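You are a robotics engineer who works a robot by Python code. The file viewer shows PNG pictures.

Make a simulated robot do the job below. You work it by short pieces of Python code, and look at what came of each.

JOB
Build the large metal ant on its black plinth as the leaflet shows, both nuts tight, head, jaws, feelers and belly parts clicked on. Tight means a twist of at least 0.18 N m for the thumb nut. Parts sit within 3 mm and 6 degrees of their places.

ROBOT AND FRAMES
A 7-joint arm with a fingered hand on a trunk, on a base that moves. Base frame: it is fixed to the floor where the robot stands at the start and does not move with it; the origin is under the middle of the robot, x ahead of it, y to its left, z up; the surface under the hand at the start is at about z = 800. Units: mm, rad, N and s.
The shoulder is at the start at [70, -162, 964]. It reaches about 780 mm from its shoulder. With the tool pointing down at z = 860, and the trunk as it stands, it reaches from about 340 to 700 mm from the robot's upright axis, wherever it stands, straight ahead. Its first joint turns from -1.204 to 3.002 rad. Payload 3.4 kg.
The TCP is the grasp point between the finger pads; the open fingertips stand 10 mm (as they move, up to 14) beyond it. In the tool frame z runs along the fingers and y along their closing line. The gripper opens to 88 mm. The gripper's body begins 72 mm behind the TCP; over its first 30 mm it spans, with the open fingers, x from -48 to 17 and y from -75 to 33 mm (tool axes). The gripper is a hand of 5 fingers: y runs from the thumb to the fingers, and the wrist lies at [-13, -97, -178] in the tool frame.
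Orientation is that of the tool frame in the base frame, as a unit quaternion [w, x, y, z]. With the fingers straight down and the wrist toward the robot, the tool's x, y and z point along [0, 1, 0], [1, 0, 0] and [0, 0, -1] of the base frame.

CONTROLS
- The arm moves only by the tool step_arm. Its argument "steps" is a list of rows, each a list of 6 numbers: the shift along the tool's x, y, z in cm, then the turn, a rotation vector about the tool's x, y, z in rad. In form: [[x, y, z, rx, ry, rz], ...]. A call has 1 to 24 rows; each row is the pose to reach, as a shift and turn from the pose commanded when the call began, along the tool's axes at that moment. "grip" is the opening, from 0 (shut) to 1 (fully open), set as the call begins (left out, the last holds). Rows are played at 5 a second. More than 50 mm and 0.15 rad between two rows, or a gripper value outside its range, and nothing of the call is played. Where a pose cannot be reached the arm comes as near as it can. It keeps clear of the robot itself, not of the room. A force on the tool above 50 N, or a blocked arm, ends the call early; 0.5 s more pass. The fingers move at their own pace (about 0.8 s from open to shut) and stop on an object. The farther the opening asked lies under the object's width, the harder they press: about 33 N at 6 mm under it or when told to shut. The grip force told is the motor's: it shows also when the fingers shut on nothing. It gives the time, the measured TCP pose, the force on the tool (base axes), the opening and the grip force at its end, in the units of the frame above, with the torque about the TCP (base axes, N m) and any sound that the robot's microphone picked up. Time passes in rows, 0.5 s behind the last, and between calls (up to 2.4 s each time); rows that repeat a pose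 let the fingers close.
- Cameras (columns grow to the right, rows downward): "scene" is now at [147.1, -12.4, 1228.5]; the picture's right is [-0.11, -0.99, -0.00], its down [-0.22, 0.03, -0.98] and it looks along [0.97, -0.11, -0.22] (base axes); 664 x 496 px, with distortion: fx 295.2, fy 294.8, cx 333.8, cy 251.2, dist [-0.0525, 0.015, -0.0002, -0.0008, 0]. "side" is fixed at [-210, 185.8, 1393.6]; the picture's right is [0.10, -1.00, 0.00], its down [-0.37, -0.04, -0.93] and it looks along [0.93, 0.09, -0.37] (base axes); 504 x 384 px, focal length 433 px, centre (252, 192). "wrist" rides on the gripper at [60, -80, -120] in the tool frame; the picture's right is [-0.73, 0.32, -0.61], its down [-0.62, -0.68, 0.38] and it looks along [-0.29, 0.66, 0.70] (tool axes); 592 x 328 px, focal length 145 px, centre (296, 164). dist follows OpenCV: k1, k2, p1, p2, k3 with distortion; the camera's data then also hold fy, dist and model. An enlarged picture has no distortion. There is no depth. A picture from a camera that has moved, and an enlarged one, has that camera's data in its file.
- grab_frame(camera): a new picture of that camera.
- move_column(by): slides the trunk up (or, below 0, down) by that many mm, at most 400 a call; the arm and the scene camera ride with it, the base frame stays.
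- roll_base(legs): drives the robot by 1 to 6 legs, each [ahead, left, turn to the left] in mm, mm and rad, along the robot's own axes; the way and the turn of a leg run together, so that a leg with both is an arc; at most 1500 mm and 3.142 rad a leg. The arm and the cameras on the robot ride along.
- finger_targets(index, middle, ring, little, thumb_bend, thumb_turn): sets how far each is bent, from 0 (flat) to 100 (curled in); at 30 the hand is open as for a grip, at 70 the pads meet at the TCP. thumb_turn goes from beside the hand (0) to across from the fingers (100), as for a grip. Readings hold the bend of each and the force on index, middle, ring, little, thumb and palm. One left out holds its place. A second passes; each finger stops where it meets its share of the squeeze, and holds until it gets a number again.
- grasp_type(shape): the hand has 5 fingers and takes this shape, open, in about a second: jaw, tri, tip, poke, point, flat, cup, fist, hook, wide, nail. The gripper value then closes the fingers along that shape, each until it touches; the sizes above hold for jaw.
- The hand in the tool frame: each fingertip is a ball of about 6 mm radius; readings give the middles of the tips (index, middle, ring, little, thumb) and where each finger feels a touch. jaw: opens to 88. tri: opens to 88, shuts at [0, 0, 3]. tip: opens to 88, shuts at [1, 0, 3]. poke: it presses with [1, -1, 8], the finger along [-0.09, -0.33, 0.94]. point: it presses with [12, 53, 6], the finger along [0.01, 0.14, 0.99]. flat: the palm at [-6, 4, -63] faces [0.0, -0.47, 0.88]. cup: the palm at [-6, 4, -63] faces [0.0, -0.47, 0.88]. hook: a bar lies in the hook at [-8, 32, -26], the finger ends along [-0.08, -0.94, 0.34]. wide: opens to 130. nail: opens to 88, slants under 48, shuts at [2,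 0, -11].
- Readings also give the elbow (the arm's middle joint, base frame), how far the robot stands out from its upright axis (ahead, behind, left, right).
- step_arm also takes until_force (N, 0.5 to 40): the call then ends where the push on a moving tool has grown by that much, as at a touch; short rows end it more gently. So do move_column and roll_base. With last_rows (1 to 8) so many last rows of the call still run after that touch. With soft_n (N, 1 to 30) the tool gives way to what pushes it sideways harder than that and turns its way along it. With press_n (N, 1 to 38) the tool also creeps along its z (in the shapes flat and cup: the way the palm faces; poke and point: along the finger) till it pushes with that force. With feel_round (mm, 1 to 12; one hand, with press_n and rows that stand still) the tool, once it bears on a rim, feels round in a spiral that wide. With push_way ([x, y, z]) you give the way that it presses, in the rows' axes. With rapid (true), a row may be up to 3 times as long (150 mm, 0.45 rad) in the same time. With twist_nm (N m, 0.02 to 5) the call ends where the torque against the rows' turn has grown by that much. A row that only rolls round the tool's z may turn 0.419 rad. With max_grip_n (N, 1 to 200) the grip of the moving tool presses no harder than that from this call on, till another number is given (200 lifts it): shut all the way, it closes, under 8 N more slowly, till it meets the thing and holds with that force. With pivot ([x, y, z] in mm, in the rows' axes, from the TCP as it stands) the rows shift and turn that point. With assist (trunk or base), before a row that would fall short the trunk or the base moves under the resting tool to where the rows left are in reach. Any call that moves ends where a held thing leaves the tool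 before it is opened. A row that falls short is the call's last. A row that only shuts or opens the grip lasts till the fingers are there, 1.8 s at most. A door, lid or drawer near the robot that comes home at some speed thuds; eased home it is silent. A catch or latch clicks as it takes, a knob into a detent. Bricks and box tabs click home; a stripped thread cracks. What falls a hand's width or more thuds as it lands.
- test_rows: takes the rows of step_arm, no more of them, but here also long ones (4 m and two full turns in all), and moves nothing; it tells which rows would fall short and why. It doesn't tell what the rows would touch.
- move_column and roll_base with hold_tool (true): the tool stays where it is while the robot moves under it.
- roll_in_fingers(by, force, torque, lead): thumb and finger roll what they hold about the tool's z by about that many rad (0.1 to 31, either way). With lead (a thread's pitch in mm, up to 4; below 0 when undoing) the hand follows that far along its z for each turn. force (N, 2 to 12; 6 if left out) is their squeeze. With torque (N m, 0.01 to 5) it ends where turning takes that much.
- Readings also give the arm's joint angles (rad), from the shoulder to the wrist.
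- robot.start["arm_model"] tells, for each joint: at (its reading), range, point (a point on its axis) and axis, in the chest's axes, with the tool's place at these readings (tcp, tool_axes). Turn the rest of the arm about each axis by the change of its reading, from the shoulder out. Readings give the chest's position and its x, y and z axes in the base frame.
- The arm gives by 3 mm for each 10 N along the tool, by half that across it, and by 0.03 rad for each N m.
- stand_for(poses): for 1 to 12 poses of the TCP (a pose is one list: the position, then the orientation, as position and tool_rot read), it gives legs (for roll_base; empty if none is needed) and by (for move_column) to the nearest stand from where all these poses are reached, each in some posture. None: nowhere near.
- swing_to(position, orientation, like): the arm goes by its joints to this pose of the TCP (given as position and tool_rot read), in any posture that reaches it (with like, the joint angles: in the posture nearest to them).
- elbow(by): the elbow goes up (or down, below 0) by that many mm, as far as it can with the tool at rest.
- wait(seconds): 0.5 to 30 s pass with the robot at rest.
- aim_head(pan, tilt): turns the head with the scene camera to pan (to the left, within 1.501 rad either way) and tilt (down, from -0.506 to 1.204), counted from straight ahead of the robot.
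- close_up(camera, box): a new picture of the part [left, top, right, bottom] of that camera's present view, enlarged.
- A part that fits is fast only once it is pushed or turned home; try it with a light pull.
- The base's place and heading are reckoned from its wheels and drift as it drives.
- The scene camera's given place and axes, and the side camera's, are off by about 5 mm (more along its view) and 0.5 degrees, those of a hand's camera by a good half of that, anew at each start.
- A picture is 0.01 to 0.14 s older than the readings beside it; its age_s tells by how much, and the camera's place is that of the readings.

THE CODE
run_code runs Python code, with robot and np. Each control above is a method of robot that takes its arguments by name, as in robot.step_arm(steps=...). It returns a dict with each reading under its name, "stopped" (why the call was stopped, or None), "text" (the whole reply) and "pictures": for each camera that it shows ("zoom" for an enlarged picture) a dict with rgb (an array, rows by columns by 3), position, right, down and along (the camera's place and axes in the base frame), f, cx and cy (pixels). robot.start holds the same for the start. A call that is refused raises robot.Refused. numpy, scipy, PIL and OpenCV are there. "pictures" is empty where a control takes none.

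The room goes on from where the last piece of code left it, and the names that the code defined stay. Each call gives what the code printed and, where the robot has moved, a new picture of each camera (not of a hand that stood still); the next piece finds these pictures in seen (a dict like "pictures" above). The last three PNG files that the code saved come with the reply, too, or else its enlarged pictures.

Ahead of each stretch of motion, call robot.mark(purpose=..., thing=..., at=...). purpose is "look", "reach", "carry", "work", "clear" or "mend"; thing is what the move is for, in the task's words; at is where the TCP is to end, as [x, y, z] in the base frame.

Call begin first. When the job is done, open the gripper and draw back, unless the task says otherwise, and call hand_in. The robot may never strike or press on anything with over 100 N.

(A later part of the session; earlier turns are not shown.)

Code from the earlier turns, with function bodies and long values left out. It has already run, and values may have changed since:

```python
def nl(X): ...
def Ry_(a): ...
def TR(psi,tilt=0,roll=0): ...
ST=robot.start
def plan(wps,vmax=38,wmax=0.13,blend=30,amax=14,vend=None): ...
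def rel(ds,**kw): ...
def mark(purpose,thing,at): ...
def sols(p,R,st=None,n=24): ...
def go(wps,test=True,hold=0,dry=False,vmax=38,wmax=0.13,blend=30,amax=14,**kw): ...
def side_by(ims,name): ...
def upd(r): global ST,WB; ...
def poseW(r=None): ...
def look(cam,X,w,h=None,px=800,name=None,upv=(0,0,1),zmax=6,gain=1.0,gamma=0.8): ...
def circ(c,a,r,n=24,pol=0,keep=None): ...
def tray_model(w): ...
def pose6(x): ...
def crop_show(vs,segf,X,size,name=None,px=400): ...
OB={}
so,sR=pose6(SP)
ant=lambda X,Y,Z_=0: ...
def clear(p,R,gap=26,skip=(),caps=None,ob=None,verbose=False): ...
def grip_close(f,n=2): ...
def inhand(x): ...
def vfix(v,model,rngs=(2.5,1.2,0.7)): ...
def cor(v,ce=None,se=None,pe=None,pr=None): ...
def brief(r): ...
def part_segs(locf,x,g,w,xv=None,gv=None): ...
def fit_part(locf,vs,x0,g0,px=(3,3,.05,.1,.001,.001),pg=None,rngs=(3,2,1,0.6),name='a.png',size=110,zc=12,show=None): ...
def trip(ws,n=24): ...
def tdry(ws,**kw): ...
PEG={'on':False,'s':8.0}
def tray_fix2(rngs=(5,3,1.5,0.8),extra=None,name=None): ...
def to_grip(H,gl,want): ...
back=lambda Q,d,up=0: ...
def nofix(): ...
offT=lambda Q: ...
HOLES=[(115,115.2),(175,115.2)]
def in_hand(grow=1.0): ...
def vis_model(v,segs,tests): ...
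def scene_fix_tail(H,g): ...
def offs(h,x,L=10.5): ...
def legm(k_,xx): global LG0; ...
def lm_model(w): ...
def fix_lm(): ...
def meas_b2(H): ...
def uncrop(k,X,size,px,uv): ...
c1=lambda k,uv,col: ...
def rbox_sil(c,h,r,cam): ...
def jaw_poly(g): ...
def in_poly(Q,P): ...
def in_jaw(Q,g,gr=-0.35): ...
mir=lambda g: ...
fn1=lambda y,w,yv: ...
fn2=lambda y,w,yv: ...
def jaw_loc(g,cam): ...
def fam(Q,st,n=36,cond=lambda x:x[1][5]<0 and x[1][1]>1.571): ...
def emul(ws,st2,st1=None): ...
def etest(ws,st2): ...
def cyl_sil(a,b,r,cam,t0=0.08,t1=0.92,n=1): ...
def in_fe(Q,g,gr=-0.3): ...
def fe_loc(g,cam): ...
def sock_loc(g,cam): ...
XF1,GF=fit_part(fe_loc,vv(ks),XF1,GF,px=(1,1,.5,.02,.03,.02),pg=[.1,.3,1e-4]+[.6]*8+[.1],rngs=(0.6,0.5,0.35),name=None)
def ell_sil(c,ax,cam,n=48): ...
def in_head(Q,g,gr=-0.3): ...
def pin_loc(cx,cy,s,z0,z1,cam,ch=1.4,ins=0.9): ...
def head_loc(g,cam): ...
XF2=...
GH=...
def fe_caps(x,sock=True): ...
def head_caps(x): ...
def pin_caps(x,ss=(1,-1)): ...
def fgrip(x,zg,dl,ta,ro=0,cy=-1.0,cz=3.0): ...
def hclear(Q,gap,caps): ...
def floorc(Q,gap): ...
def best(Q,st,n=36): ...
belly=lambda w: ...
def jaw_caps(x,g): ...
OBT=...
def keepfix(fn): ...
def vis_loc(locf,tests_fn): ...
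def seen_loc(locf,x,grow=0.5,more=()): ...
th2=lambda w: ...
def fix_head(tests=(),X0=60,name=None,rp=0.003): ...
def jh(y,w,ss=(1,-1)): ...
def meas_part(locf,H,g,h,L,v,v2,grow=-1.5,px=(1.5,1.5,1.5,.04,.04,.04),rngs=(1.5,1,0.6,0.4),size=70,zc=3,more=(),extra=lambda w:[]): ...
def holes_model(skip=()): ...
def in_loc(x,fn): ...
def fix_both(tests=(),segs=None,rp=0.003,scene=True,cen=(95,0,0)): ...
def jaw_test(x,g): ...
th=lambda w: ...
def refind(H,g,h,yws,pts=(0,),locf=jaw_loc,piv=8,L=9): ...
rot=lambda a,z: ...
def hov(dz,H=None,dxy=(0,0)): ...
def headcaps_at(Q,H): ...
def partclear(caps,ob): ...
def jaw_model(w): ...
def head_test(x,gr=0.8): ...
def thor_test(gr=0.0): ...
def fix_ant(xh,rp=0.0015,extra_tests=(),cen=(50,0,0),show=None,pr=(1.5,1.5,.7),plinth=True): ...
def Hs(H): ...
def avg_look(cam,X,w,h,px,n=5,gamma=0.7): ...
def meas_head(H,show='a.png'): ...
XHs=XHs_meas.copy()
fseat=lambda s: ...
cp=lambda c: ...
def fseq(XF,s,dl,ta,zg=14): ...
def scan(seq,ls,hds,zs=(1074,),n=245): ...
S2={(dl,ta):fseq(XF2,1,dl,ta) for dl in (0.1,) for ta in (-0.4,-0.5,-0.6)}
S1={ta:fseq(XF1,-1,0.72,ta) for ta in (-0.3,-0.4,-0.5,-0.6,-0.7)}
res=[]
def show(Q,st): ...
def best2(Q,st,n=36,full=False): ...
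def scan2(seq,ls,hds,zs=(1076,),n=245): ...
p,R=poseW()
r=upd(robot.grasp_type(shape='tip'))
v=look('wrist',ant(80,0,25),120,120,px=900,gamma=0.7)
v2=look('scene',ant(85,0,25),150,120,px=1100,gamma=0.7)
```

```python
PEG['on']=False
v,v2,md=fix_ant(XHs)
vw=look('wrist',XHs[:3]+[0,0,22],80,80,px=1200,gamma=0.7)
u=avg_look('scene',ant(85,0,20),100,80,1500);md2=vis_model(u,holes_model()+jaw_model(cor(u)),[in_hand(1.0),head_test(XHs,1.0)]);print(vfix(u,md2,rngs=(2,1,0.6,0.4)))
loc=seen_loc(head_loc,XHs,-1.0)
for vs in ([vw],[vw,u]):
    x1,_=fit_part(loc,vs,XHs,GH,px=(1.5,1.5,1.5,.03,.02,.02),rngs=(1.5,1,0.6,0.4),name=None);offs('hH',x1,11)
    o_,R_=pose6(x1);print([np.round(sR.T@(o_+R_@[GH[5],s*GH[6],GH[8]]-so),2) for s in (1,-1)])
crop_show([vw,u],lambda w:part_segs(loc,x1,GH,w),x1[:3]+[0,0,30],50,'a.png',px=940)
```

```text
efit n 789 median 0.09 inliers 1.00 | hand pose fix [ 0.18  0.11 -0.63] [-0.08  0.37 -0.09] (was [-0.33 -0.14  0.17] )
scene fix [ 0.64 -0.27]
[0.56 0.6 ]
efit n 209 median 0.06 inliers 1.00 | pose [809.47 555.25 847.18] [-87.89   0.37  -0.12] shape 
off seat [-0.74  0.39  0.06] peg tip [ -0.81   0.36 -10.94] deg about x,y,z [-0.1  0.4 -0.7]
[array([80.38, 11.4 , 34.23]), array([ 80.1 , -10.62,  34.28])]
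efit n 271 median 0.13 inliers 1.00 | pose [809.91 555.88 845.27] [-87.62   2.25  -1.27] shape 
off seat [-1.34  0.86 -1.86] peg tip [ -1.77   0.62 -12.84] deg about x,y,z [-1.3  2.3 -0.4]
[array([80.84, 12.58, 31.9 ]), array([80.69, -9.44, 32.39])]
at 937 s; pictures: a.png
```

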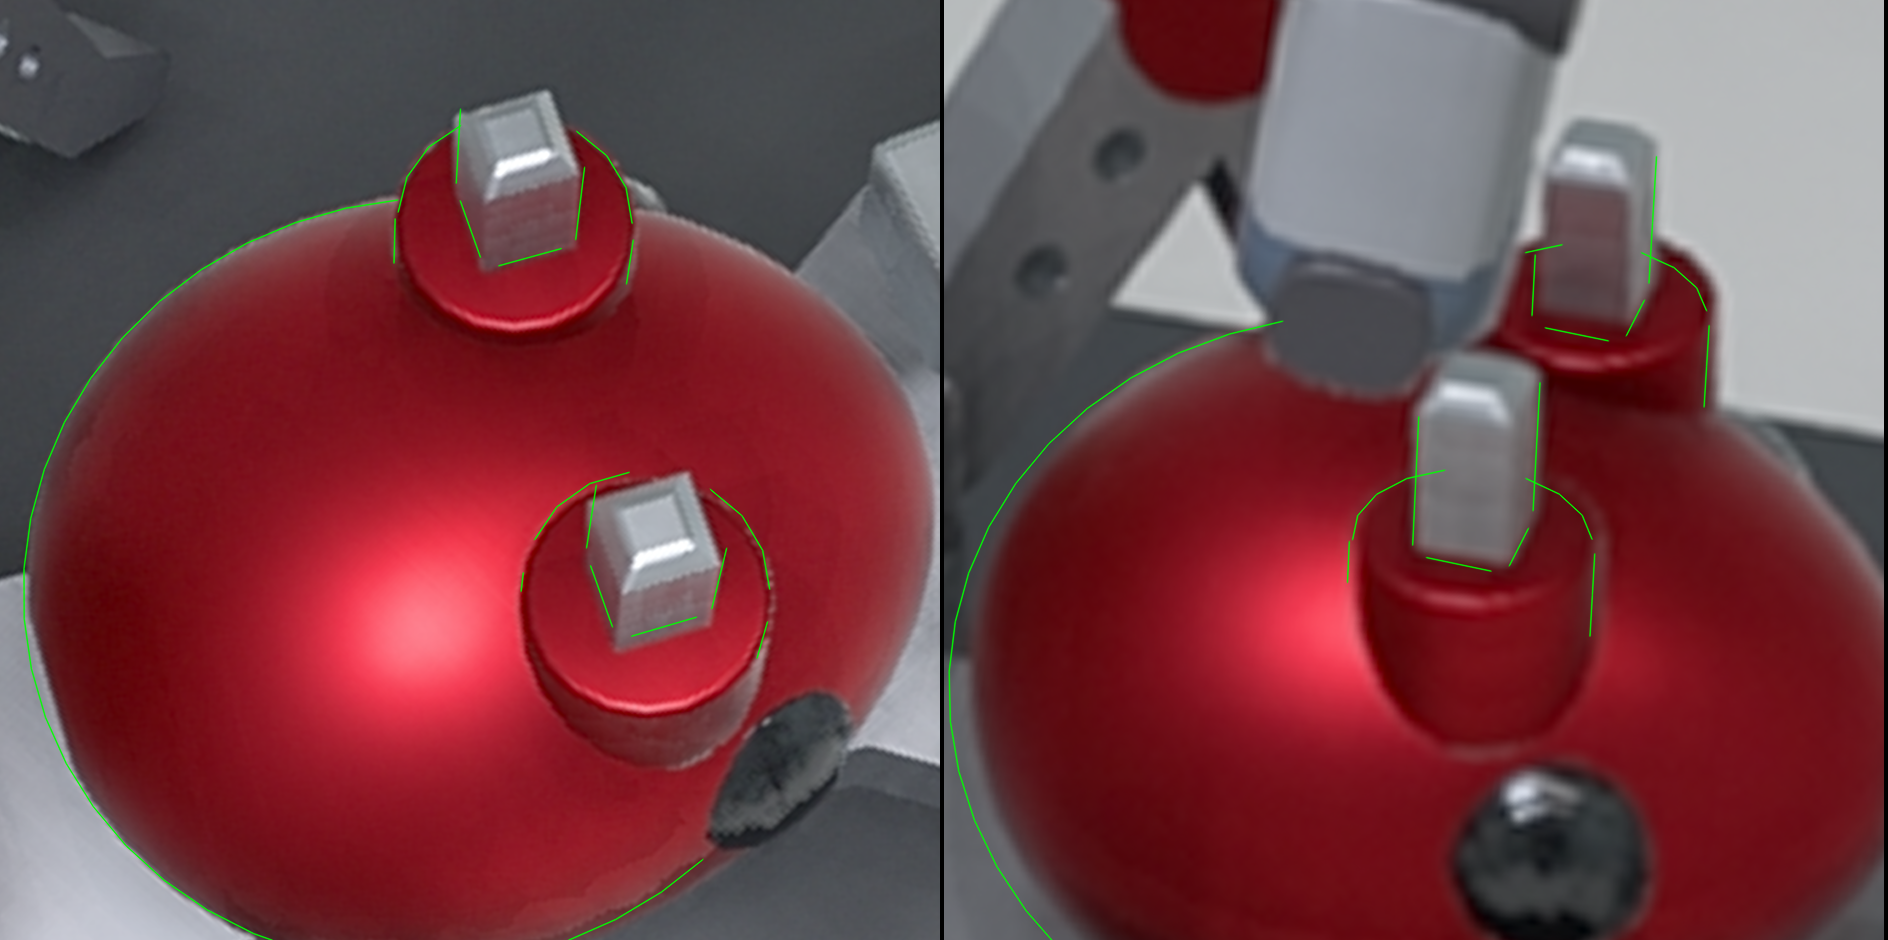

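```python
XHs,_=fit_part(loc,[vw],XHs,GH,px=(1.5,1.5,1.5,.03,.02,.02),rngs=(1.5,1,0.6,0.4),name=None);oh,Rh=pose6(XHs);OB['head']=head_caps(XHs)
ZG,DL,TA=13.5,0.1,-0.5
Qp=fgrip(XF2,ZG,DL,TA);Qh=offT(back(Qp,36))
p,R=poseW()
ws=[(np.array([835,400,935.]),TR(0.2,0.17)),(Qh[0]+[-6,30,32],Qh[1]),Qh]
print(Qp,tdry(ws,blend=30),trip([Qh,Qp]))
for Q in plan(ws,blend=30): print(np.round(Q[0]),clear(*Q,gap=60,ob={**OB,**OBT},verbose=True))
for d in (36,20,10,0): print(d,clear(*back(Qp,d),gap=34,ob={'bars':OBT['bars'],'wire':fe_caps(XF2,False),'sock':fe_caps(XF2)[:1]},verbose=True))
```

```text
efit n 209 median 0.06 inliers 1.00 | pose [809.47 555.25 847.18] [-87.89   0.37  -0.12] shape 
(array([882.03, 120.96, 833.7 ]), array([[-0.47,  0.88, -0.  ],
       [ 0.87,  0.47,  0.14],
       [ 0.12,  0.06, -0.99]])) (14, 'every row is in reach') every row is in reach
[812. 532. 926.] [(40.2, 'head'), (51.9, 'R2'), (54.0, 'R1')]
[816. 507. 928.] [(53.9, 'head'), (60.8, 'jawR'), (61.2, 'jawL')]
[823. 470. 930.] [(67.2, 'jawR'), (69.2, 'jawL'), (80.4, 'head')]
[829. 433. 933.] [(83.9, 'jawR'), (85.2, 'jawL'), (106.3, 'floor')]
[836. 396. 933.] [(100.3, 'rack'), (106.4, 'floor'), (109.7, 'jawR')]
[842. 359. 929.] [(88.1, 'rack'), (102.1, 'floor'), (122.0, 'bars')]
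[848. 322. 924.] [(87.3, 'rack'), (96.9, 'floor'), (97.0, 'bars')]
[855. 285. 920.] [(80.7, 'bars'), (91.5, 'rack'), (91.6, 'floor')]
[861. 248. 915.] [(77.6, 'bars'), (86.4, 'floor'), (96.8, 'rack')]
[868. 211. 910.] [(81.1, 'floor'), (89.1, 'bars'), (101.9, 'fe2')]
[874. 174. 904.] [(72.0, 'fe2'), (75.8, 'floor'), (86.7, 'bars')]
[880. 142. 890.] [(43.6, 'fe2'), (58.9, 'bars'), (61.5, 'floor')]
[883. 126. 875.] [(28.1, 'fe2'), (41.4, 'bars'), (46.5, 'floor')]
[884. 120. 869.] [(23.8, 'fe2'), (35.5, 'bars'), (40.5, 'floor')]
36 [(17.7, 'wire'), (24.2, 'sock'), (32.4, 'bars')]
20 [(7.3, 'wire'), (10.7, 'sock'), (17.8, 'bars')]
10 [(4.5, 'sock'), (5.0, 'wire'), (9.6, 'bars')]
0 [(2.6, 'sock'), (3.4, 'bars'), (5.7, 'floor')]
at 940 s; pictures: scene, wrist, side
```

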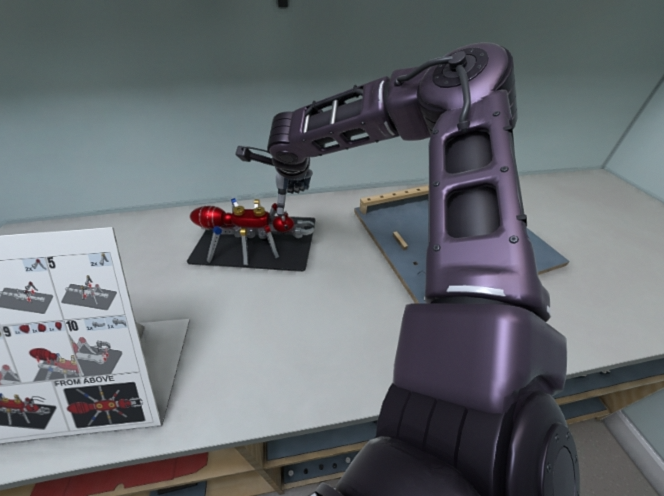

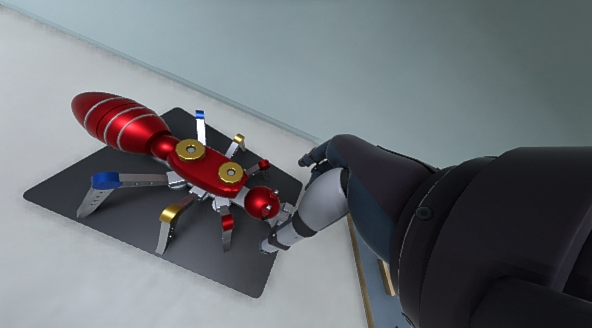

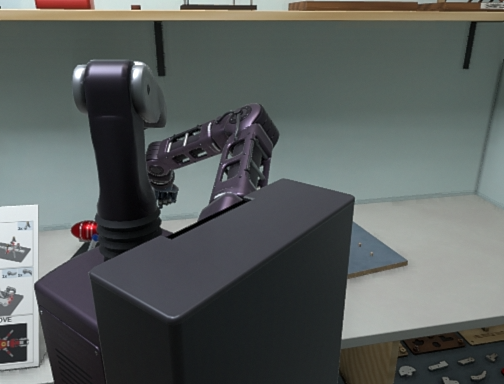

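```python
HOLES.append((50.15,115.15))
mark('reach','feelers',Qp[0])
r=go(ws,blend=30,grip=23/88)
print(ST['fingertips'])
tray_fix2(extra=th,name='b.png')
vw=look('wrist',XF2[:3]+[0,0,12],120,100,px=1100,gamma=0.7)
u=avg_look('scene',XF2[:3]+[0,0,12],130,100,1100,n=3)
crop_show([vw,u],lambda w:part_segs(fe_loc,XF2,GF,w),XF2[:3]+pose6(XF2)[1]@[15,0,25],100,'a.png',px=940)
```

```text
stopped: no | time_s=945.1 force=[0.6, 0.3, -0.2] gripper_width=22.9 finger forces=[0.1, 0.0, 0.0, 0.0, 0.1, 0.0] joint angles=[1.34, 1.92, -1.69, 0.96, 2.39, -0.8, -0.72] elbow [ 543.  -99. 1088.]
   at [885.8  118.24 867.63] off [ 1.71 -2.05 -1.74] deg [ 0.13 -0.41  0.07]
[[0.0, 16.8, 3.7], [-6.6, -2.8, -39.2], [-20.5, -6.4, -46.4], [-30.6, -7.2, -50.7], [0.2, -18.2, 1.9]]
efit n 215 median 0.04 inliers 0.99 | hand pose fix [-2.26 -3.8  -0.17] [-0.03  0.05 -0.03] (was [-0.06  0.25 -0.57] )
at 945 s; pictures: scene, wrist, side, b.png, a.png
```

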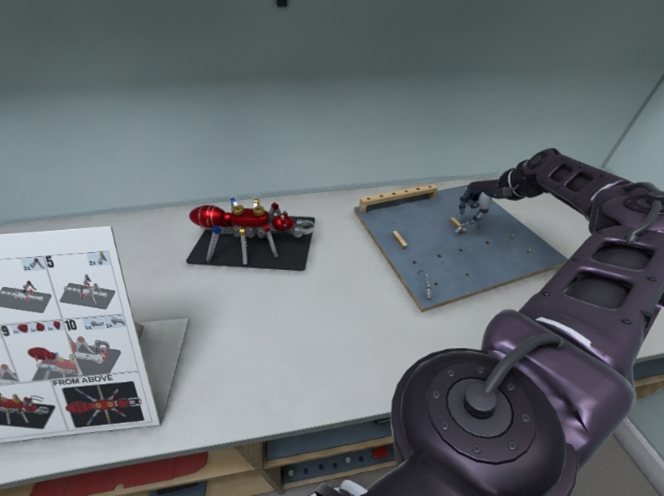

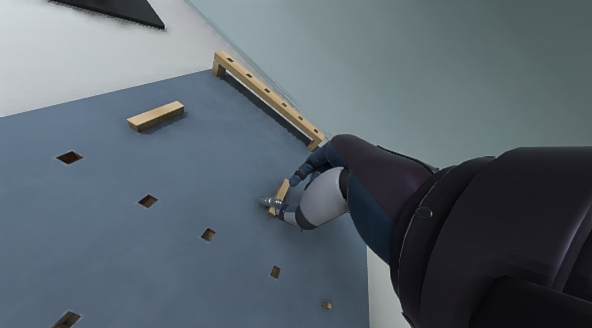

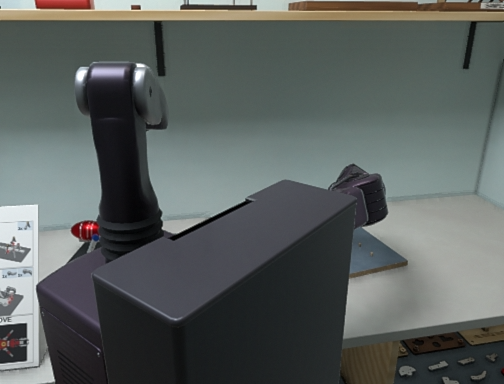

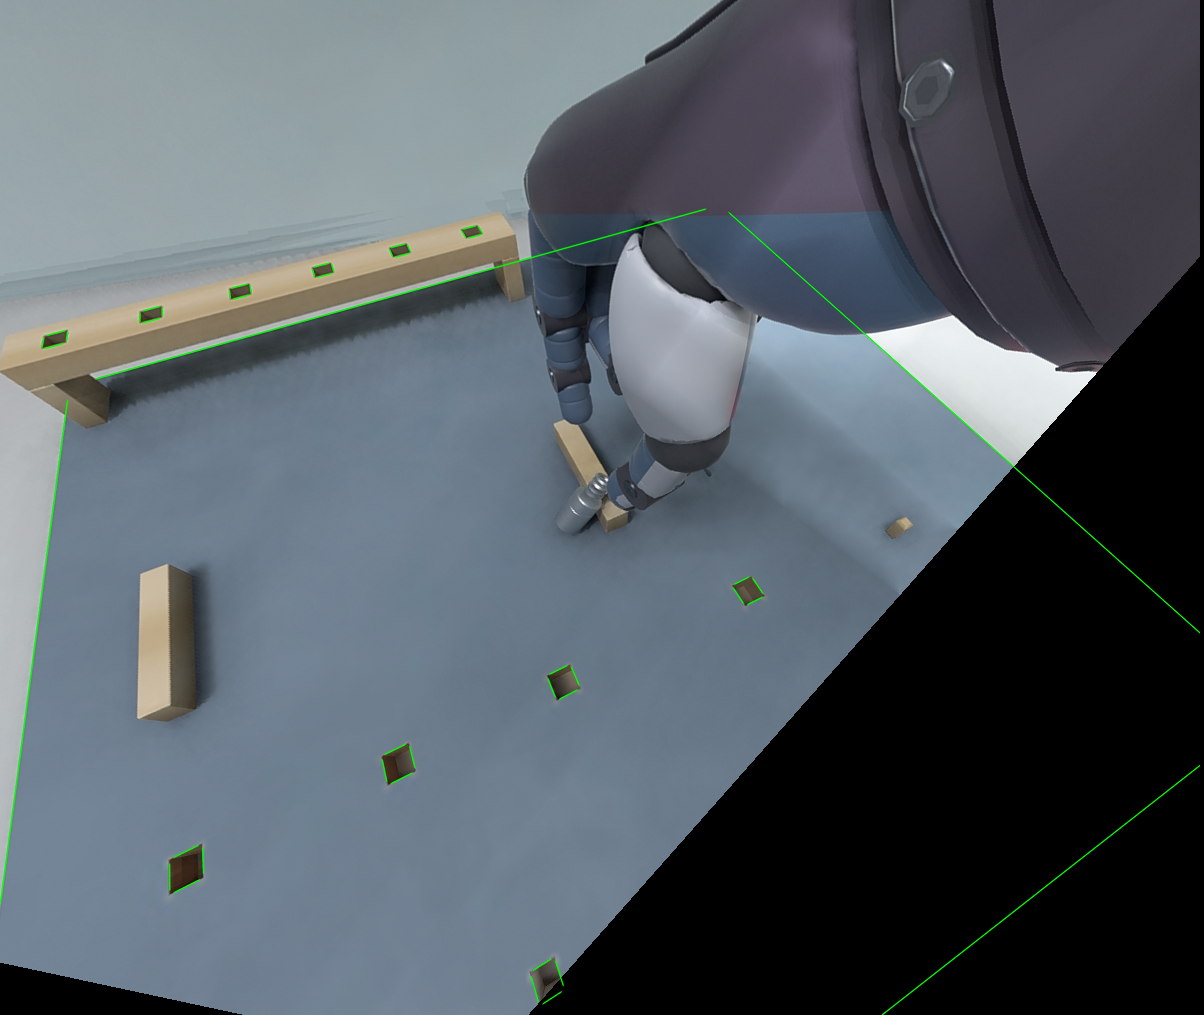

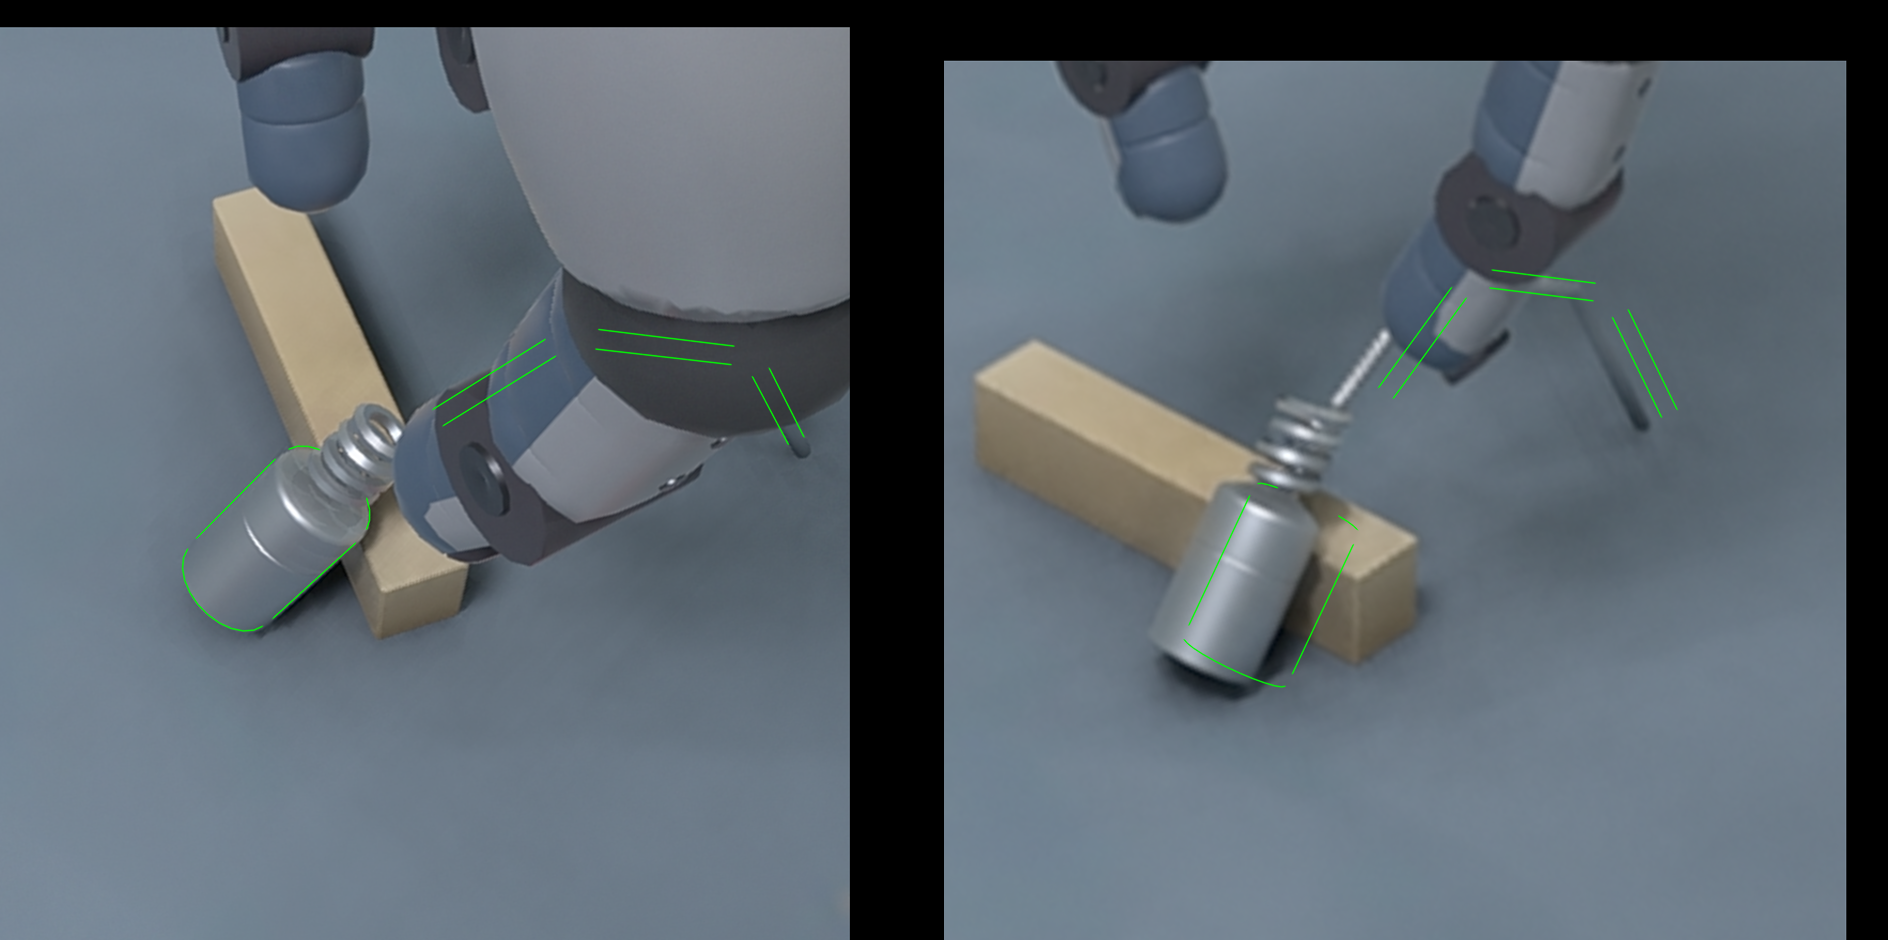

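```python
loc=seen_loc(fe_loc,XF2,0.0)
segs=th(cor(u))+tray_model(cor(u))
u=avg_look('scene',XF2[:3]+[0,-20,5],260,200,1600,n=4);md2=vis_model(u,th(cor(u)),[in_hand(1.0)]);print(vfix(u,md2,rngs=(6,4,2,1,0.6)))
x,_=fit_part(loc,[vw],XF2,GF,px=(1,1,.15,.03,.01,.02),rngs=(1.5,1,0.6,0.4),name=None);print(x-XF2)
crop_show([vw,u],lambda w:part_segs(loc,x,GF,w)+th(w),XF2[:3]+pose6(XF2)[1]@[15,0,25],100,'a.png',px=940)
XF2=x.copy();Qp=fgrip(XF2,ZG,DL,TA,cy=-0.9,cz=2.8)
print(inhand(XF2)[0],[clear(*back(Qp,d),gap=35,ob={'bars':OBT['bars'],'wire':fe_caps(XF2,False),'sock':fe_caps(XF2)[:1]},verbose=True) for d in (10,0)])
```

```text
[-0.4   3.73]
efit n 40 median 0.04 inliers 1.00 | pose [877.91 128.05 819.66] [-66.55  35.4    0.42] shape 
[-0.16 -0.1  -0.04 -0.   -0.01  0.  ]
[ 9.18 -1.92 49.79] [[(4.9, 'sock'), (5.6, 'wire'), (9.9, 'bars')], [(3.2, 'sock'), (3.3, 'bars'), (5.4, 'floor')]]
at 945 s; pictures: a.png
```

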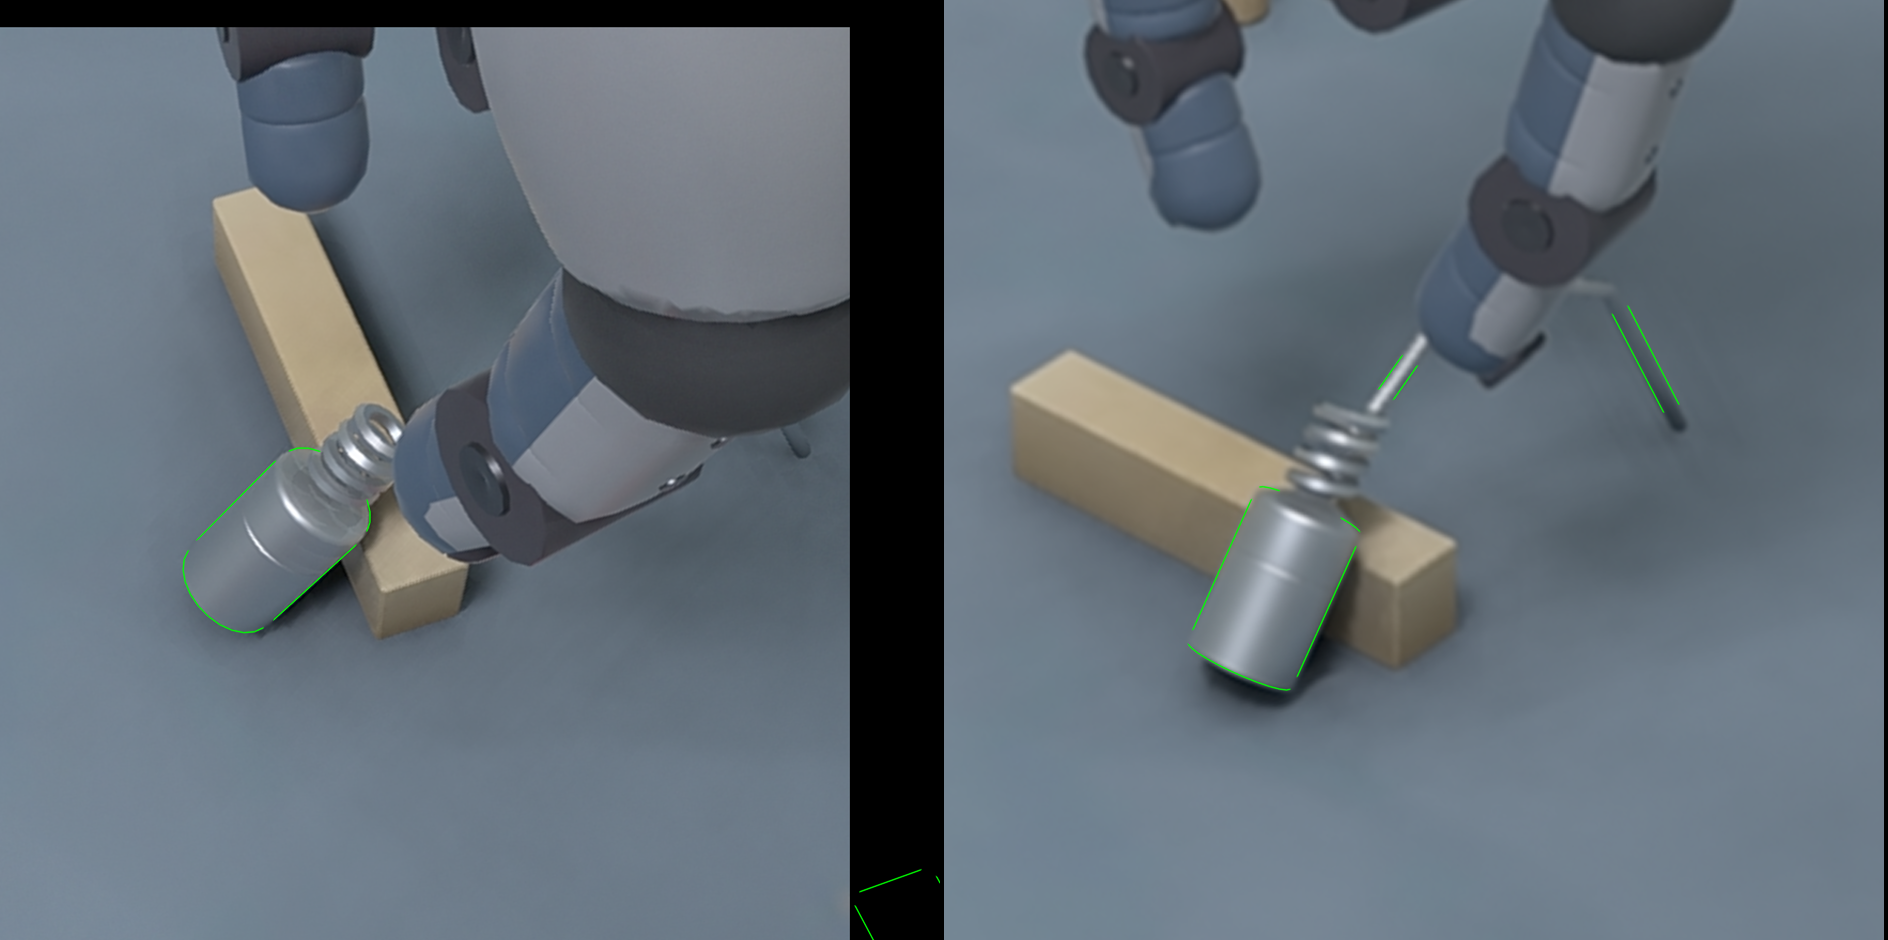

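```python
mark('reach','feelers',Qp[0])
r=go([back(Qp,16),Qp],vmax=10,amax=5,blend=6,until_force=2.0)
print(ST['fingertips'])
def chk_fe(X,px=(1,1,.15,.03,.01,.02),grow=-1.0,scene=True):
    tray_fix2(extra=th)
    vw=look('wrist',X[:3]+[0,0,10],90,90,px=1100,gamma=0.7);vs=[vw]
    if scene:
        u=avg_look('scene',X[:3]+[0,-20,5],260,200,1600,n=4);md2=vis_model(u,th(cor(u)),[in_hand(1.0)]);print(vfix(u,md2,rngs=(6,4,2,1,0.6)));vs.append(u)
    loc=seen_loc(fe_loc,X,grow)
    x,_=fit_part(loc,[vw],X,GF,px=px,rngs=(1.5,1,0.6,0.4),name=None);H=inhand(x)
    print('grip point in tool',np.round(H[0]+H[1]@[0,0,ZG],2),'axis',np.round(H[1][:,2],3),'moved',np.round(x-X,3))
    crop_show(vs,lambda w:part_segs(loc,x,GF,w),X[:3]+pose6(X)[1]@[12,0,20],90,'a.png',px=940);return x,H
x,H=chk_fe(XF2)
```

```text
stopped: no | time_s=947.0 force=[0.2, -0.4, -0.5] gripper_width=22.9 finger forces=[0.1, 0.0, 0.0, 0.1, 0.0, 0.1] joint angles=[1.41, 1.9, -1.84, 0.98, 2.44, -0.71, -0.76] elbow [ 545.  -95. 1075.]
   at [884.63 127.57 833.8 ] off [2.92 6.68 0.3 ] deg [-0.03 -0.25  0.29]
[[0.0, 16.8, 3.7], [-6.6, -2.8, -39.2], [-20.5, -6.4, -46.4], [-30.6, -7.2, -50.7], [0.2, -18.2, 1.9]]
efit n 177 median 0.04 inliers 1.00 | hand pose fix [-1.8  -3.81  0.24] [-0.05 -0.01 -0.01] (was [0.36 0.31 0.  ] )
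[-0.33  3.69]
efit n 42 median 0.02 inliers 1.00 | pose [877.91 127.98 819.65] [-66.54  35.3    0.38] shape 
grip point in tool [-1.85 -2.91  2.99] axis [-0.48  0.   -0.88] moved [ 0.01 -0.07 -0.01  0.   -0.   -0.  ]
at 947 s; pictures: scene, wrist, side, a.png
```

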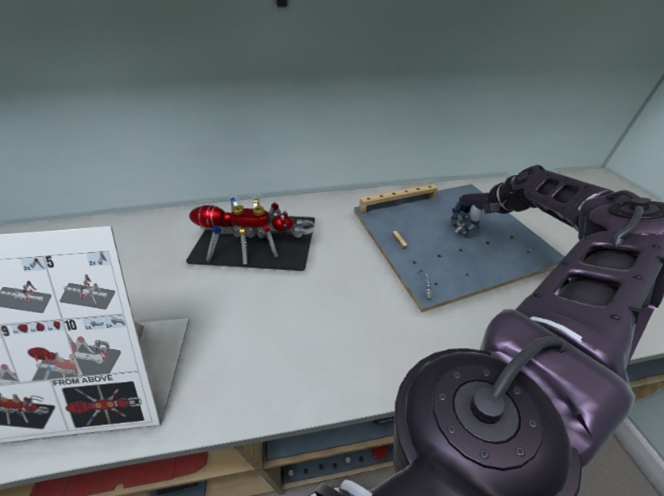

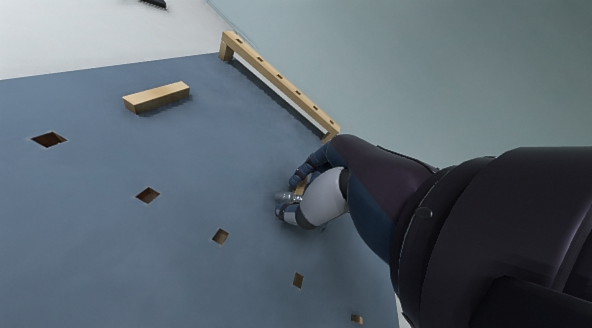

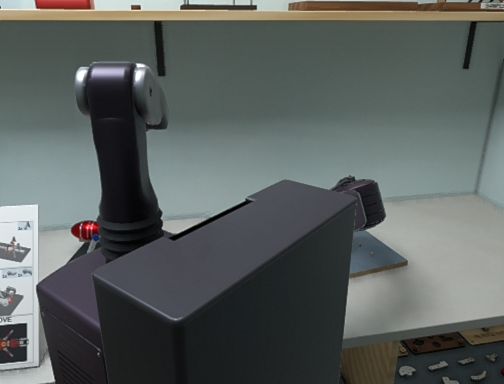

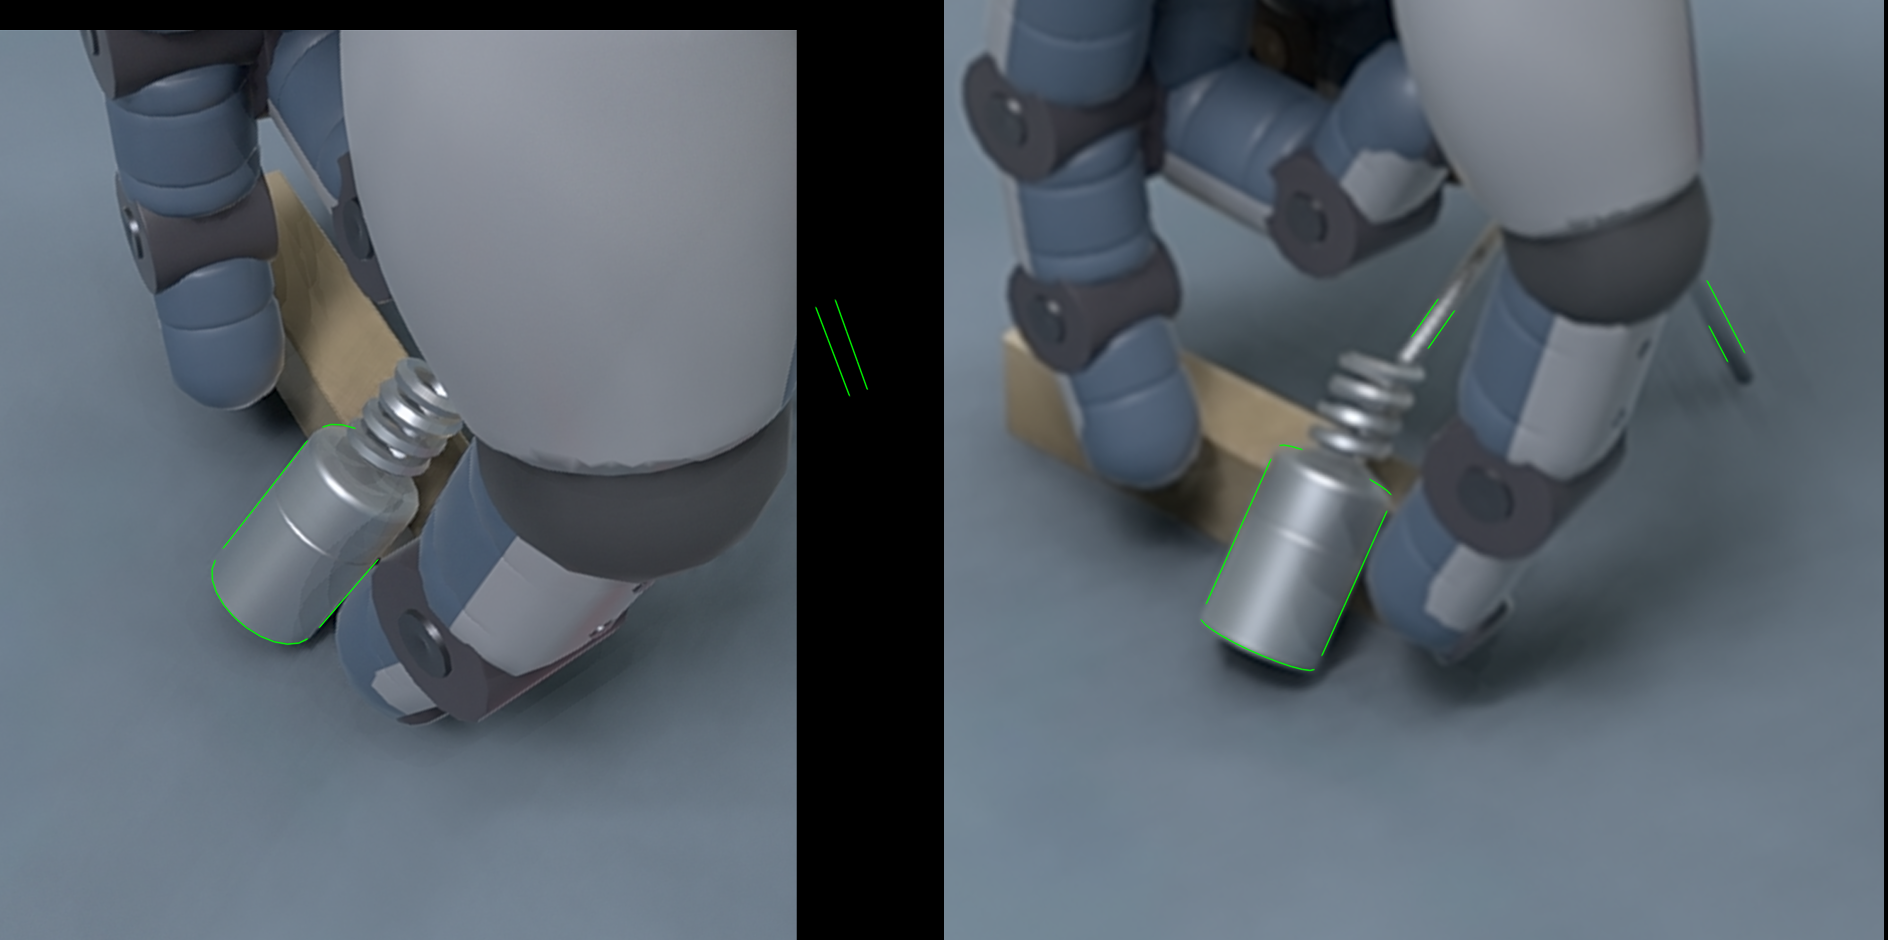

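```python
d=to_grip(H,(0,0,ZG),(0.1,-0.9,2.8));print(d)
r=rel([d*0.6,d])
def chk_fe(X,px=(1,1,.15,.03,.01,.02),grow=-1.0,scene=True):
    tray_fix2(extra=th)
    vw=look('wrist',X[:3]+[0,0,10],90,90,px=1100,gamma=0.7);vs=[vw]
    if scene:
        u=avg_look('scene',X[:3]+[0,-20,5],260,200,1600,n=4);md2=vis_model(u,th(cor(u)),[in_hand(1.0)]);print(vfix(u,md2,rngs=(6,4,2,1,0.6)));vs.append(u)
    loc=seen_loc(fe_loc,X,grow)
    x,_=fit_part(loc,[vw],X,GF,px=px,rngs=(1.5,1,0.6,0.4),name=None);H=inhand(x)
    print('grip point in tool',np.round(H[0]+H[1]@[0,0,ZG],2),'axis',np.round(H[1][:,2],3),'moved',np.round(x-X,3))
    crop_show(vs,lambda w:part_segs(loc,x,GF,w)+tips_segs(w),X[:3]+pose6(X)[1]@[12,0,20],90,'a.png',px=940);return x,H
def tips_segs(w,r_=6.0):
    p,R=poseW();out=[]
    for i in (0,4):
        c=p+R@np.array(ST['fingertips'][i]);n=w['position']-c;out+=circ(c,n/np.linalg.norm(n),r_,20)
    return out
x,H=chk_fe(XF2)
```

```text
[-0.84 -2.62 -0.54]
stopped: no | time_s=947.6 force=[-0.1, -0.1, -0.2] gripper_width=22.9 finger forces=[0.0, 0.0, 0.0, 0.0, 0.0, 0.0] joint angles=[1.41, 1.9, -1.84, 0.98, 2.45, -0.71, -0.77] elbow [ 548.  -96. 1077.]
   at [884.23 125.26 834.24]
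efit n 177 median 0.04 inliers 0.99 | hand pose fix [-2.42 -3.91 -1.36] [-0.03 -0.01  0.1 ] (was [ 0.39  0.01 -0.46] )
[-0.38  3.67]
efit n 54 median 0.02 inliers 1.00 | pose [877.89 128.01 819.65] [-66.55  35.31   0.4 ] shape 
grip point in tool [-0.38 -0.94  2.59] axis [-0.48  0.   -0.88] moved [-0.01 -0.04 -0.01  0.   -0.   -0.  ]
at 948 s; pictures: scene, wrist, side, a.png
```

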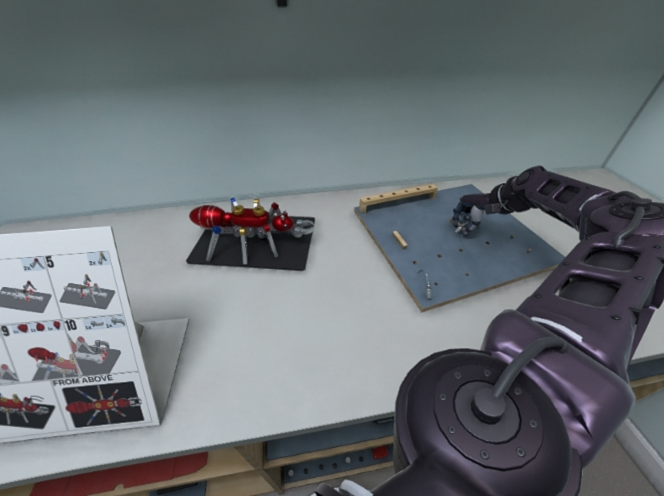

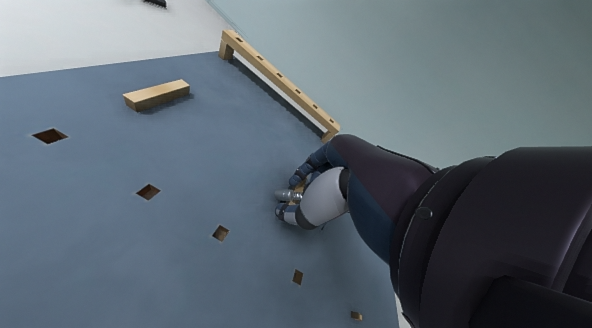

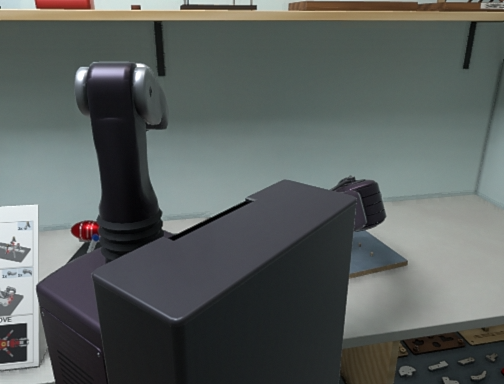

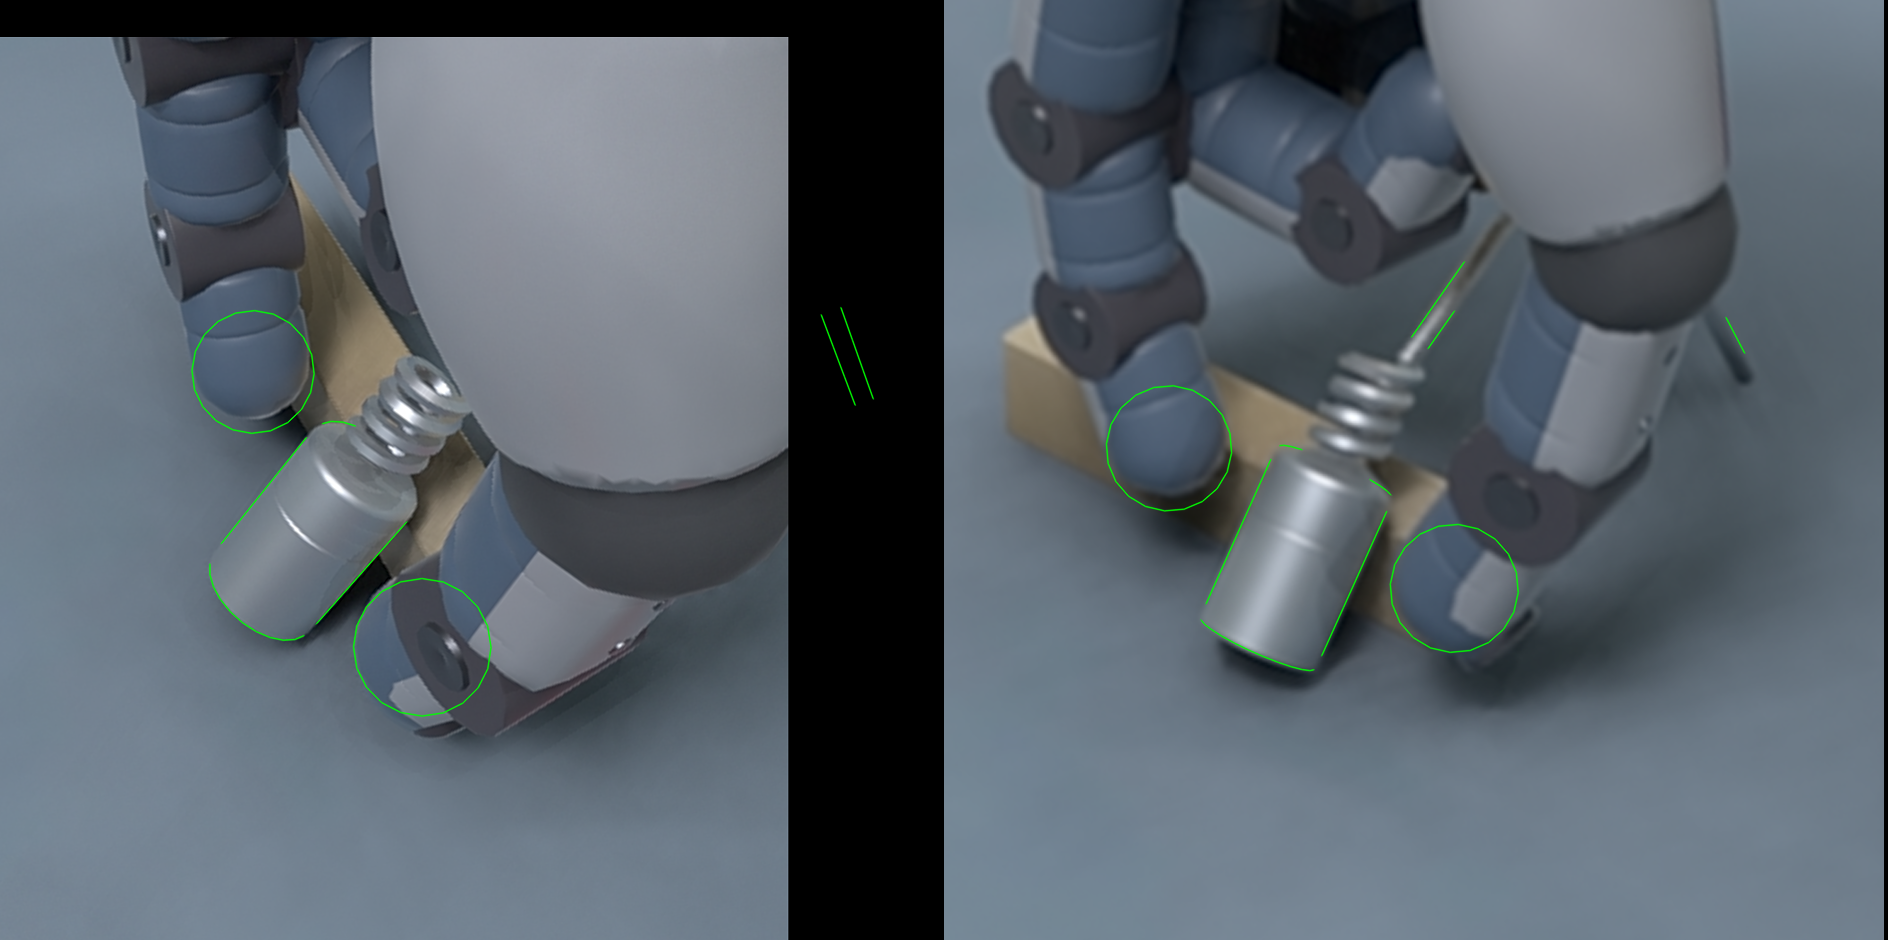

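```python
XF2=x.copy()
mark('work','feelers',poseW()[0])
r=grip_close(6)
x,H=chk_fe(XF2,px=(1.5,1.5,.5,.08,.05,.1))
```

```text
stopped: no | time_s=949.1 force=[0.0, 1.4, 1.2] gripper_width=6.4 finger forces=[6.1, 0.1, 0.0, 0.0, 5.9, 0.1] joint angles=[1.42, 1.9, -1.84, 0.98, 2.45, -0.71, -0.77] elbow [ 548.  -96. 1077.]
   > mean force: [0.02, 0.17, 0.31]
   > touch: [[0.7, 3.8, 3.9], -, -, -, [-0.8, -7.2, 3.9]]
   at [884.04 125.18 834.35]
[[1.0, 7.2, 4.9], [-6.5, -2.9, -43.9], [-20.6, -6.6, -50.4], [-29.5, -7.0, -54.8], [0.4, -11.0, 2.3]]
efit n 177 median 0.04 inliers 1.00 | hand pose fix [-2.49 -3.81 -1.4 ] [-0.02 -0.02  0.1 ] (was [ 0.4   0.04 -0.45] )
[-0.45  3.72]
efit n 30 median 0.04 inliers 1.00 | pose [876.6  127.31 819.42] [-66.09  34.38  -0.37] shape 
grip point in tool [-0.36 -1.92  2.7 ] axis [-0.47  0.02 -0.88] moved [-1.29 -0.7  -0.23  0.01 -0.02 -0.01]
at 949 s; pictures: scene, wrist, side, a.png
```

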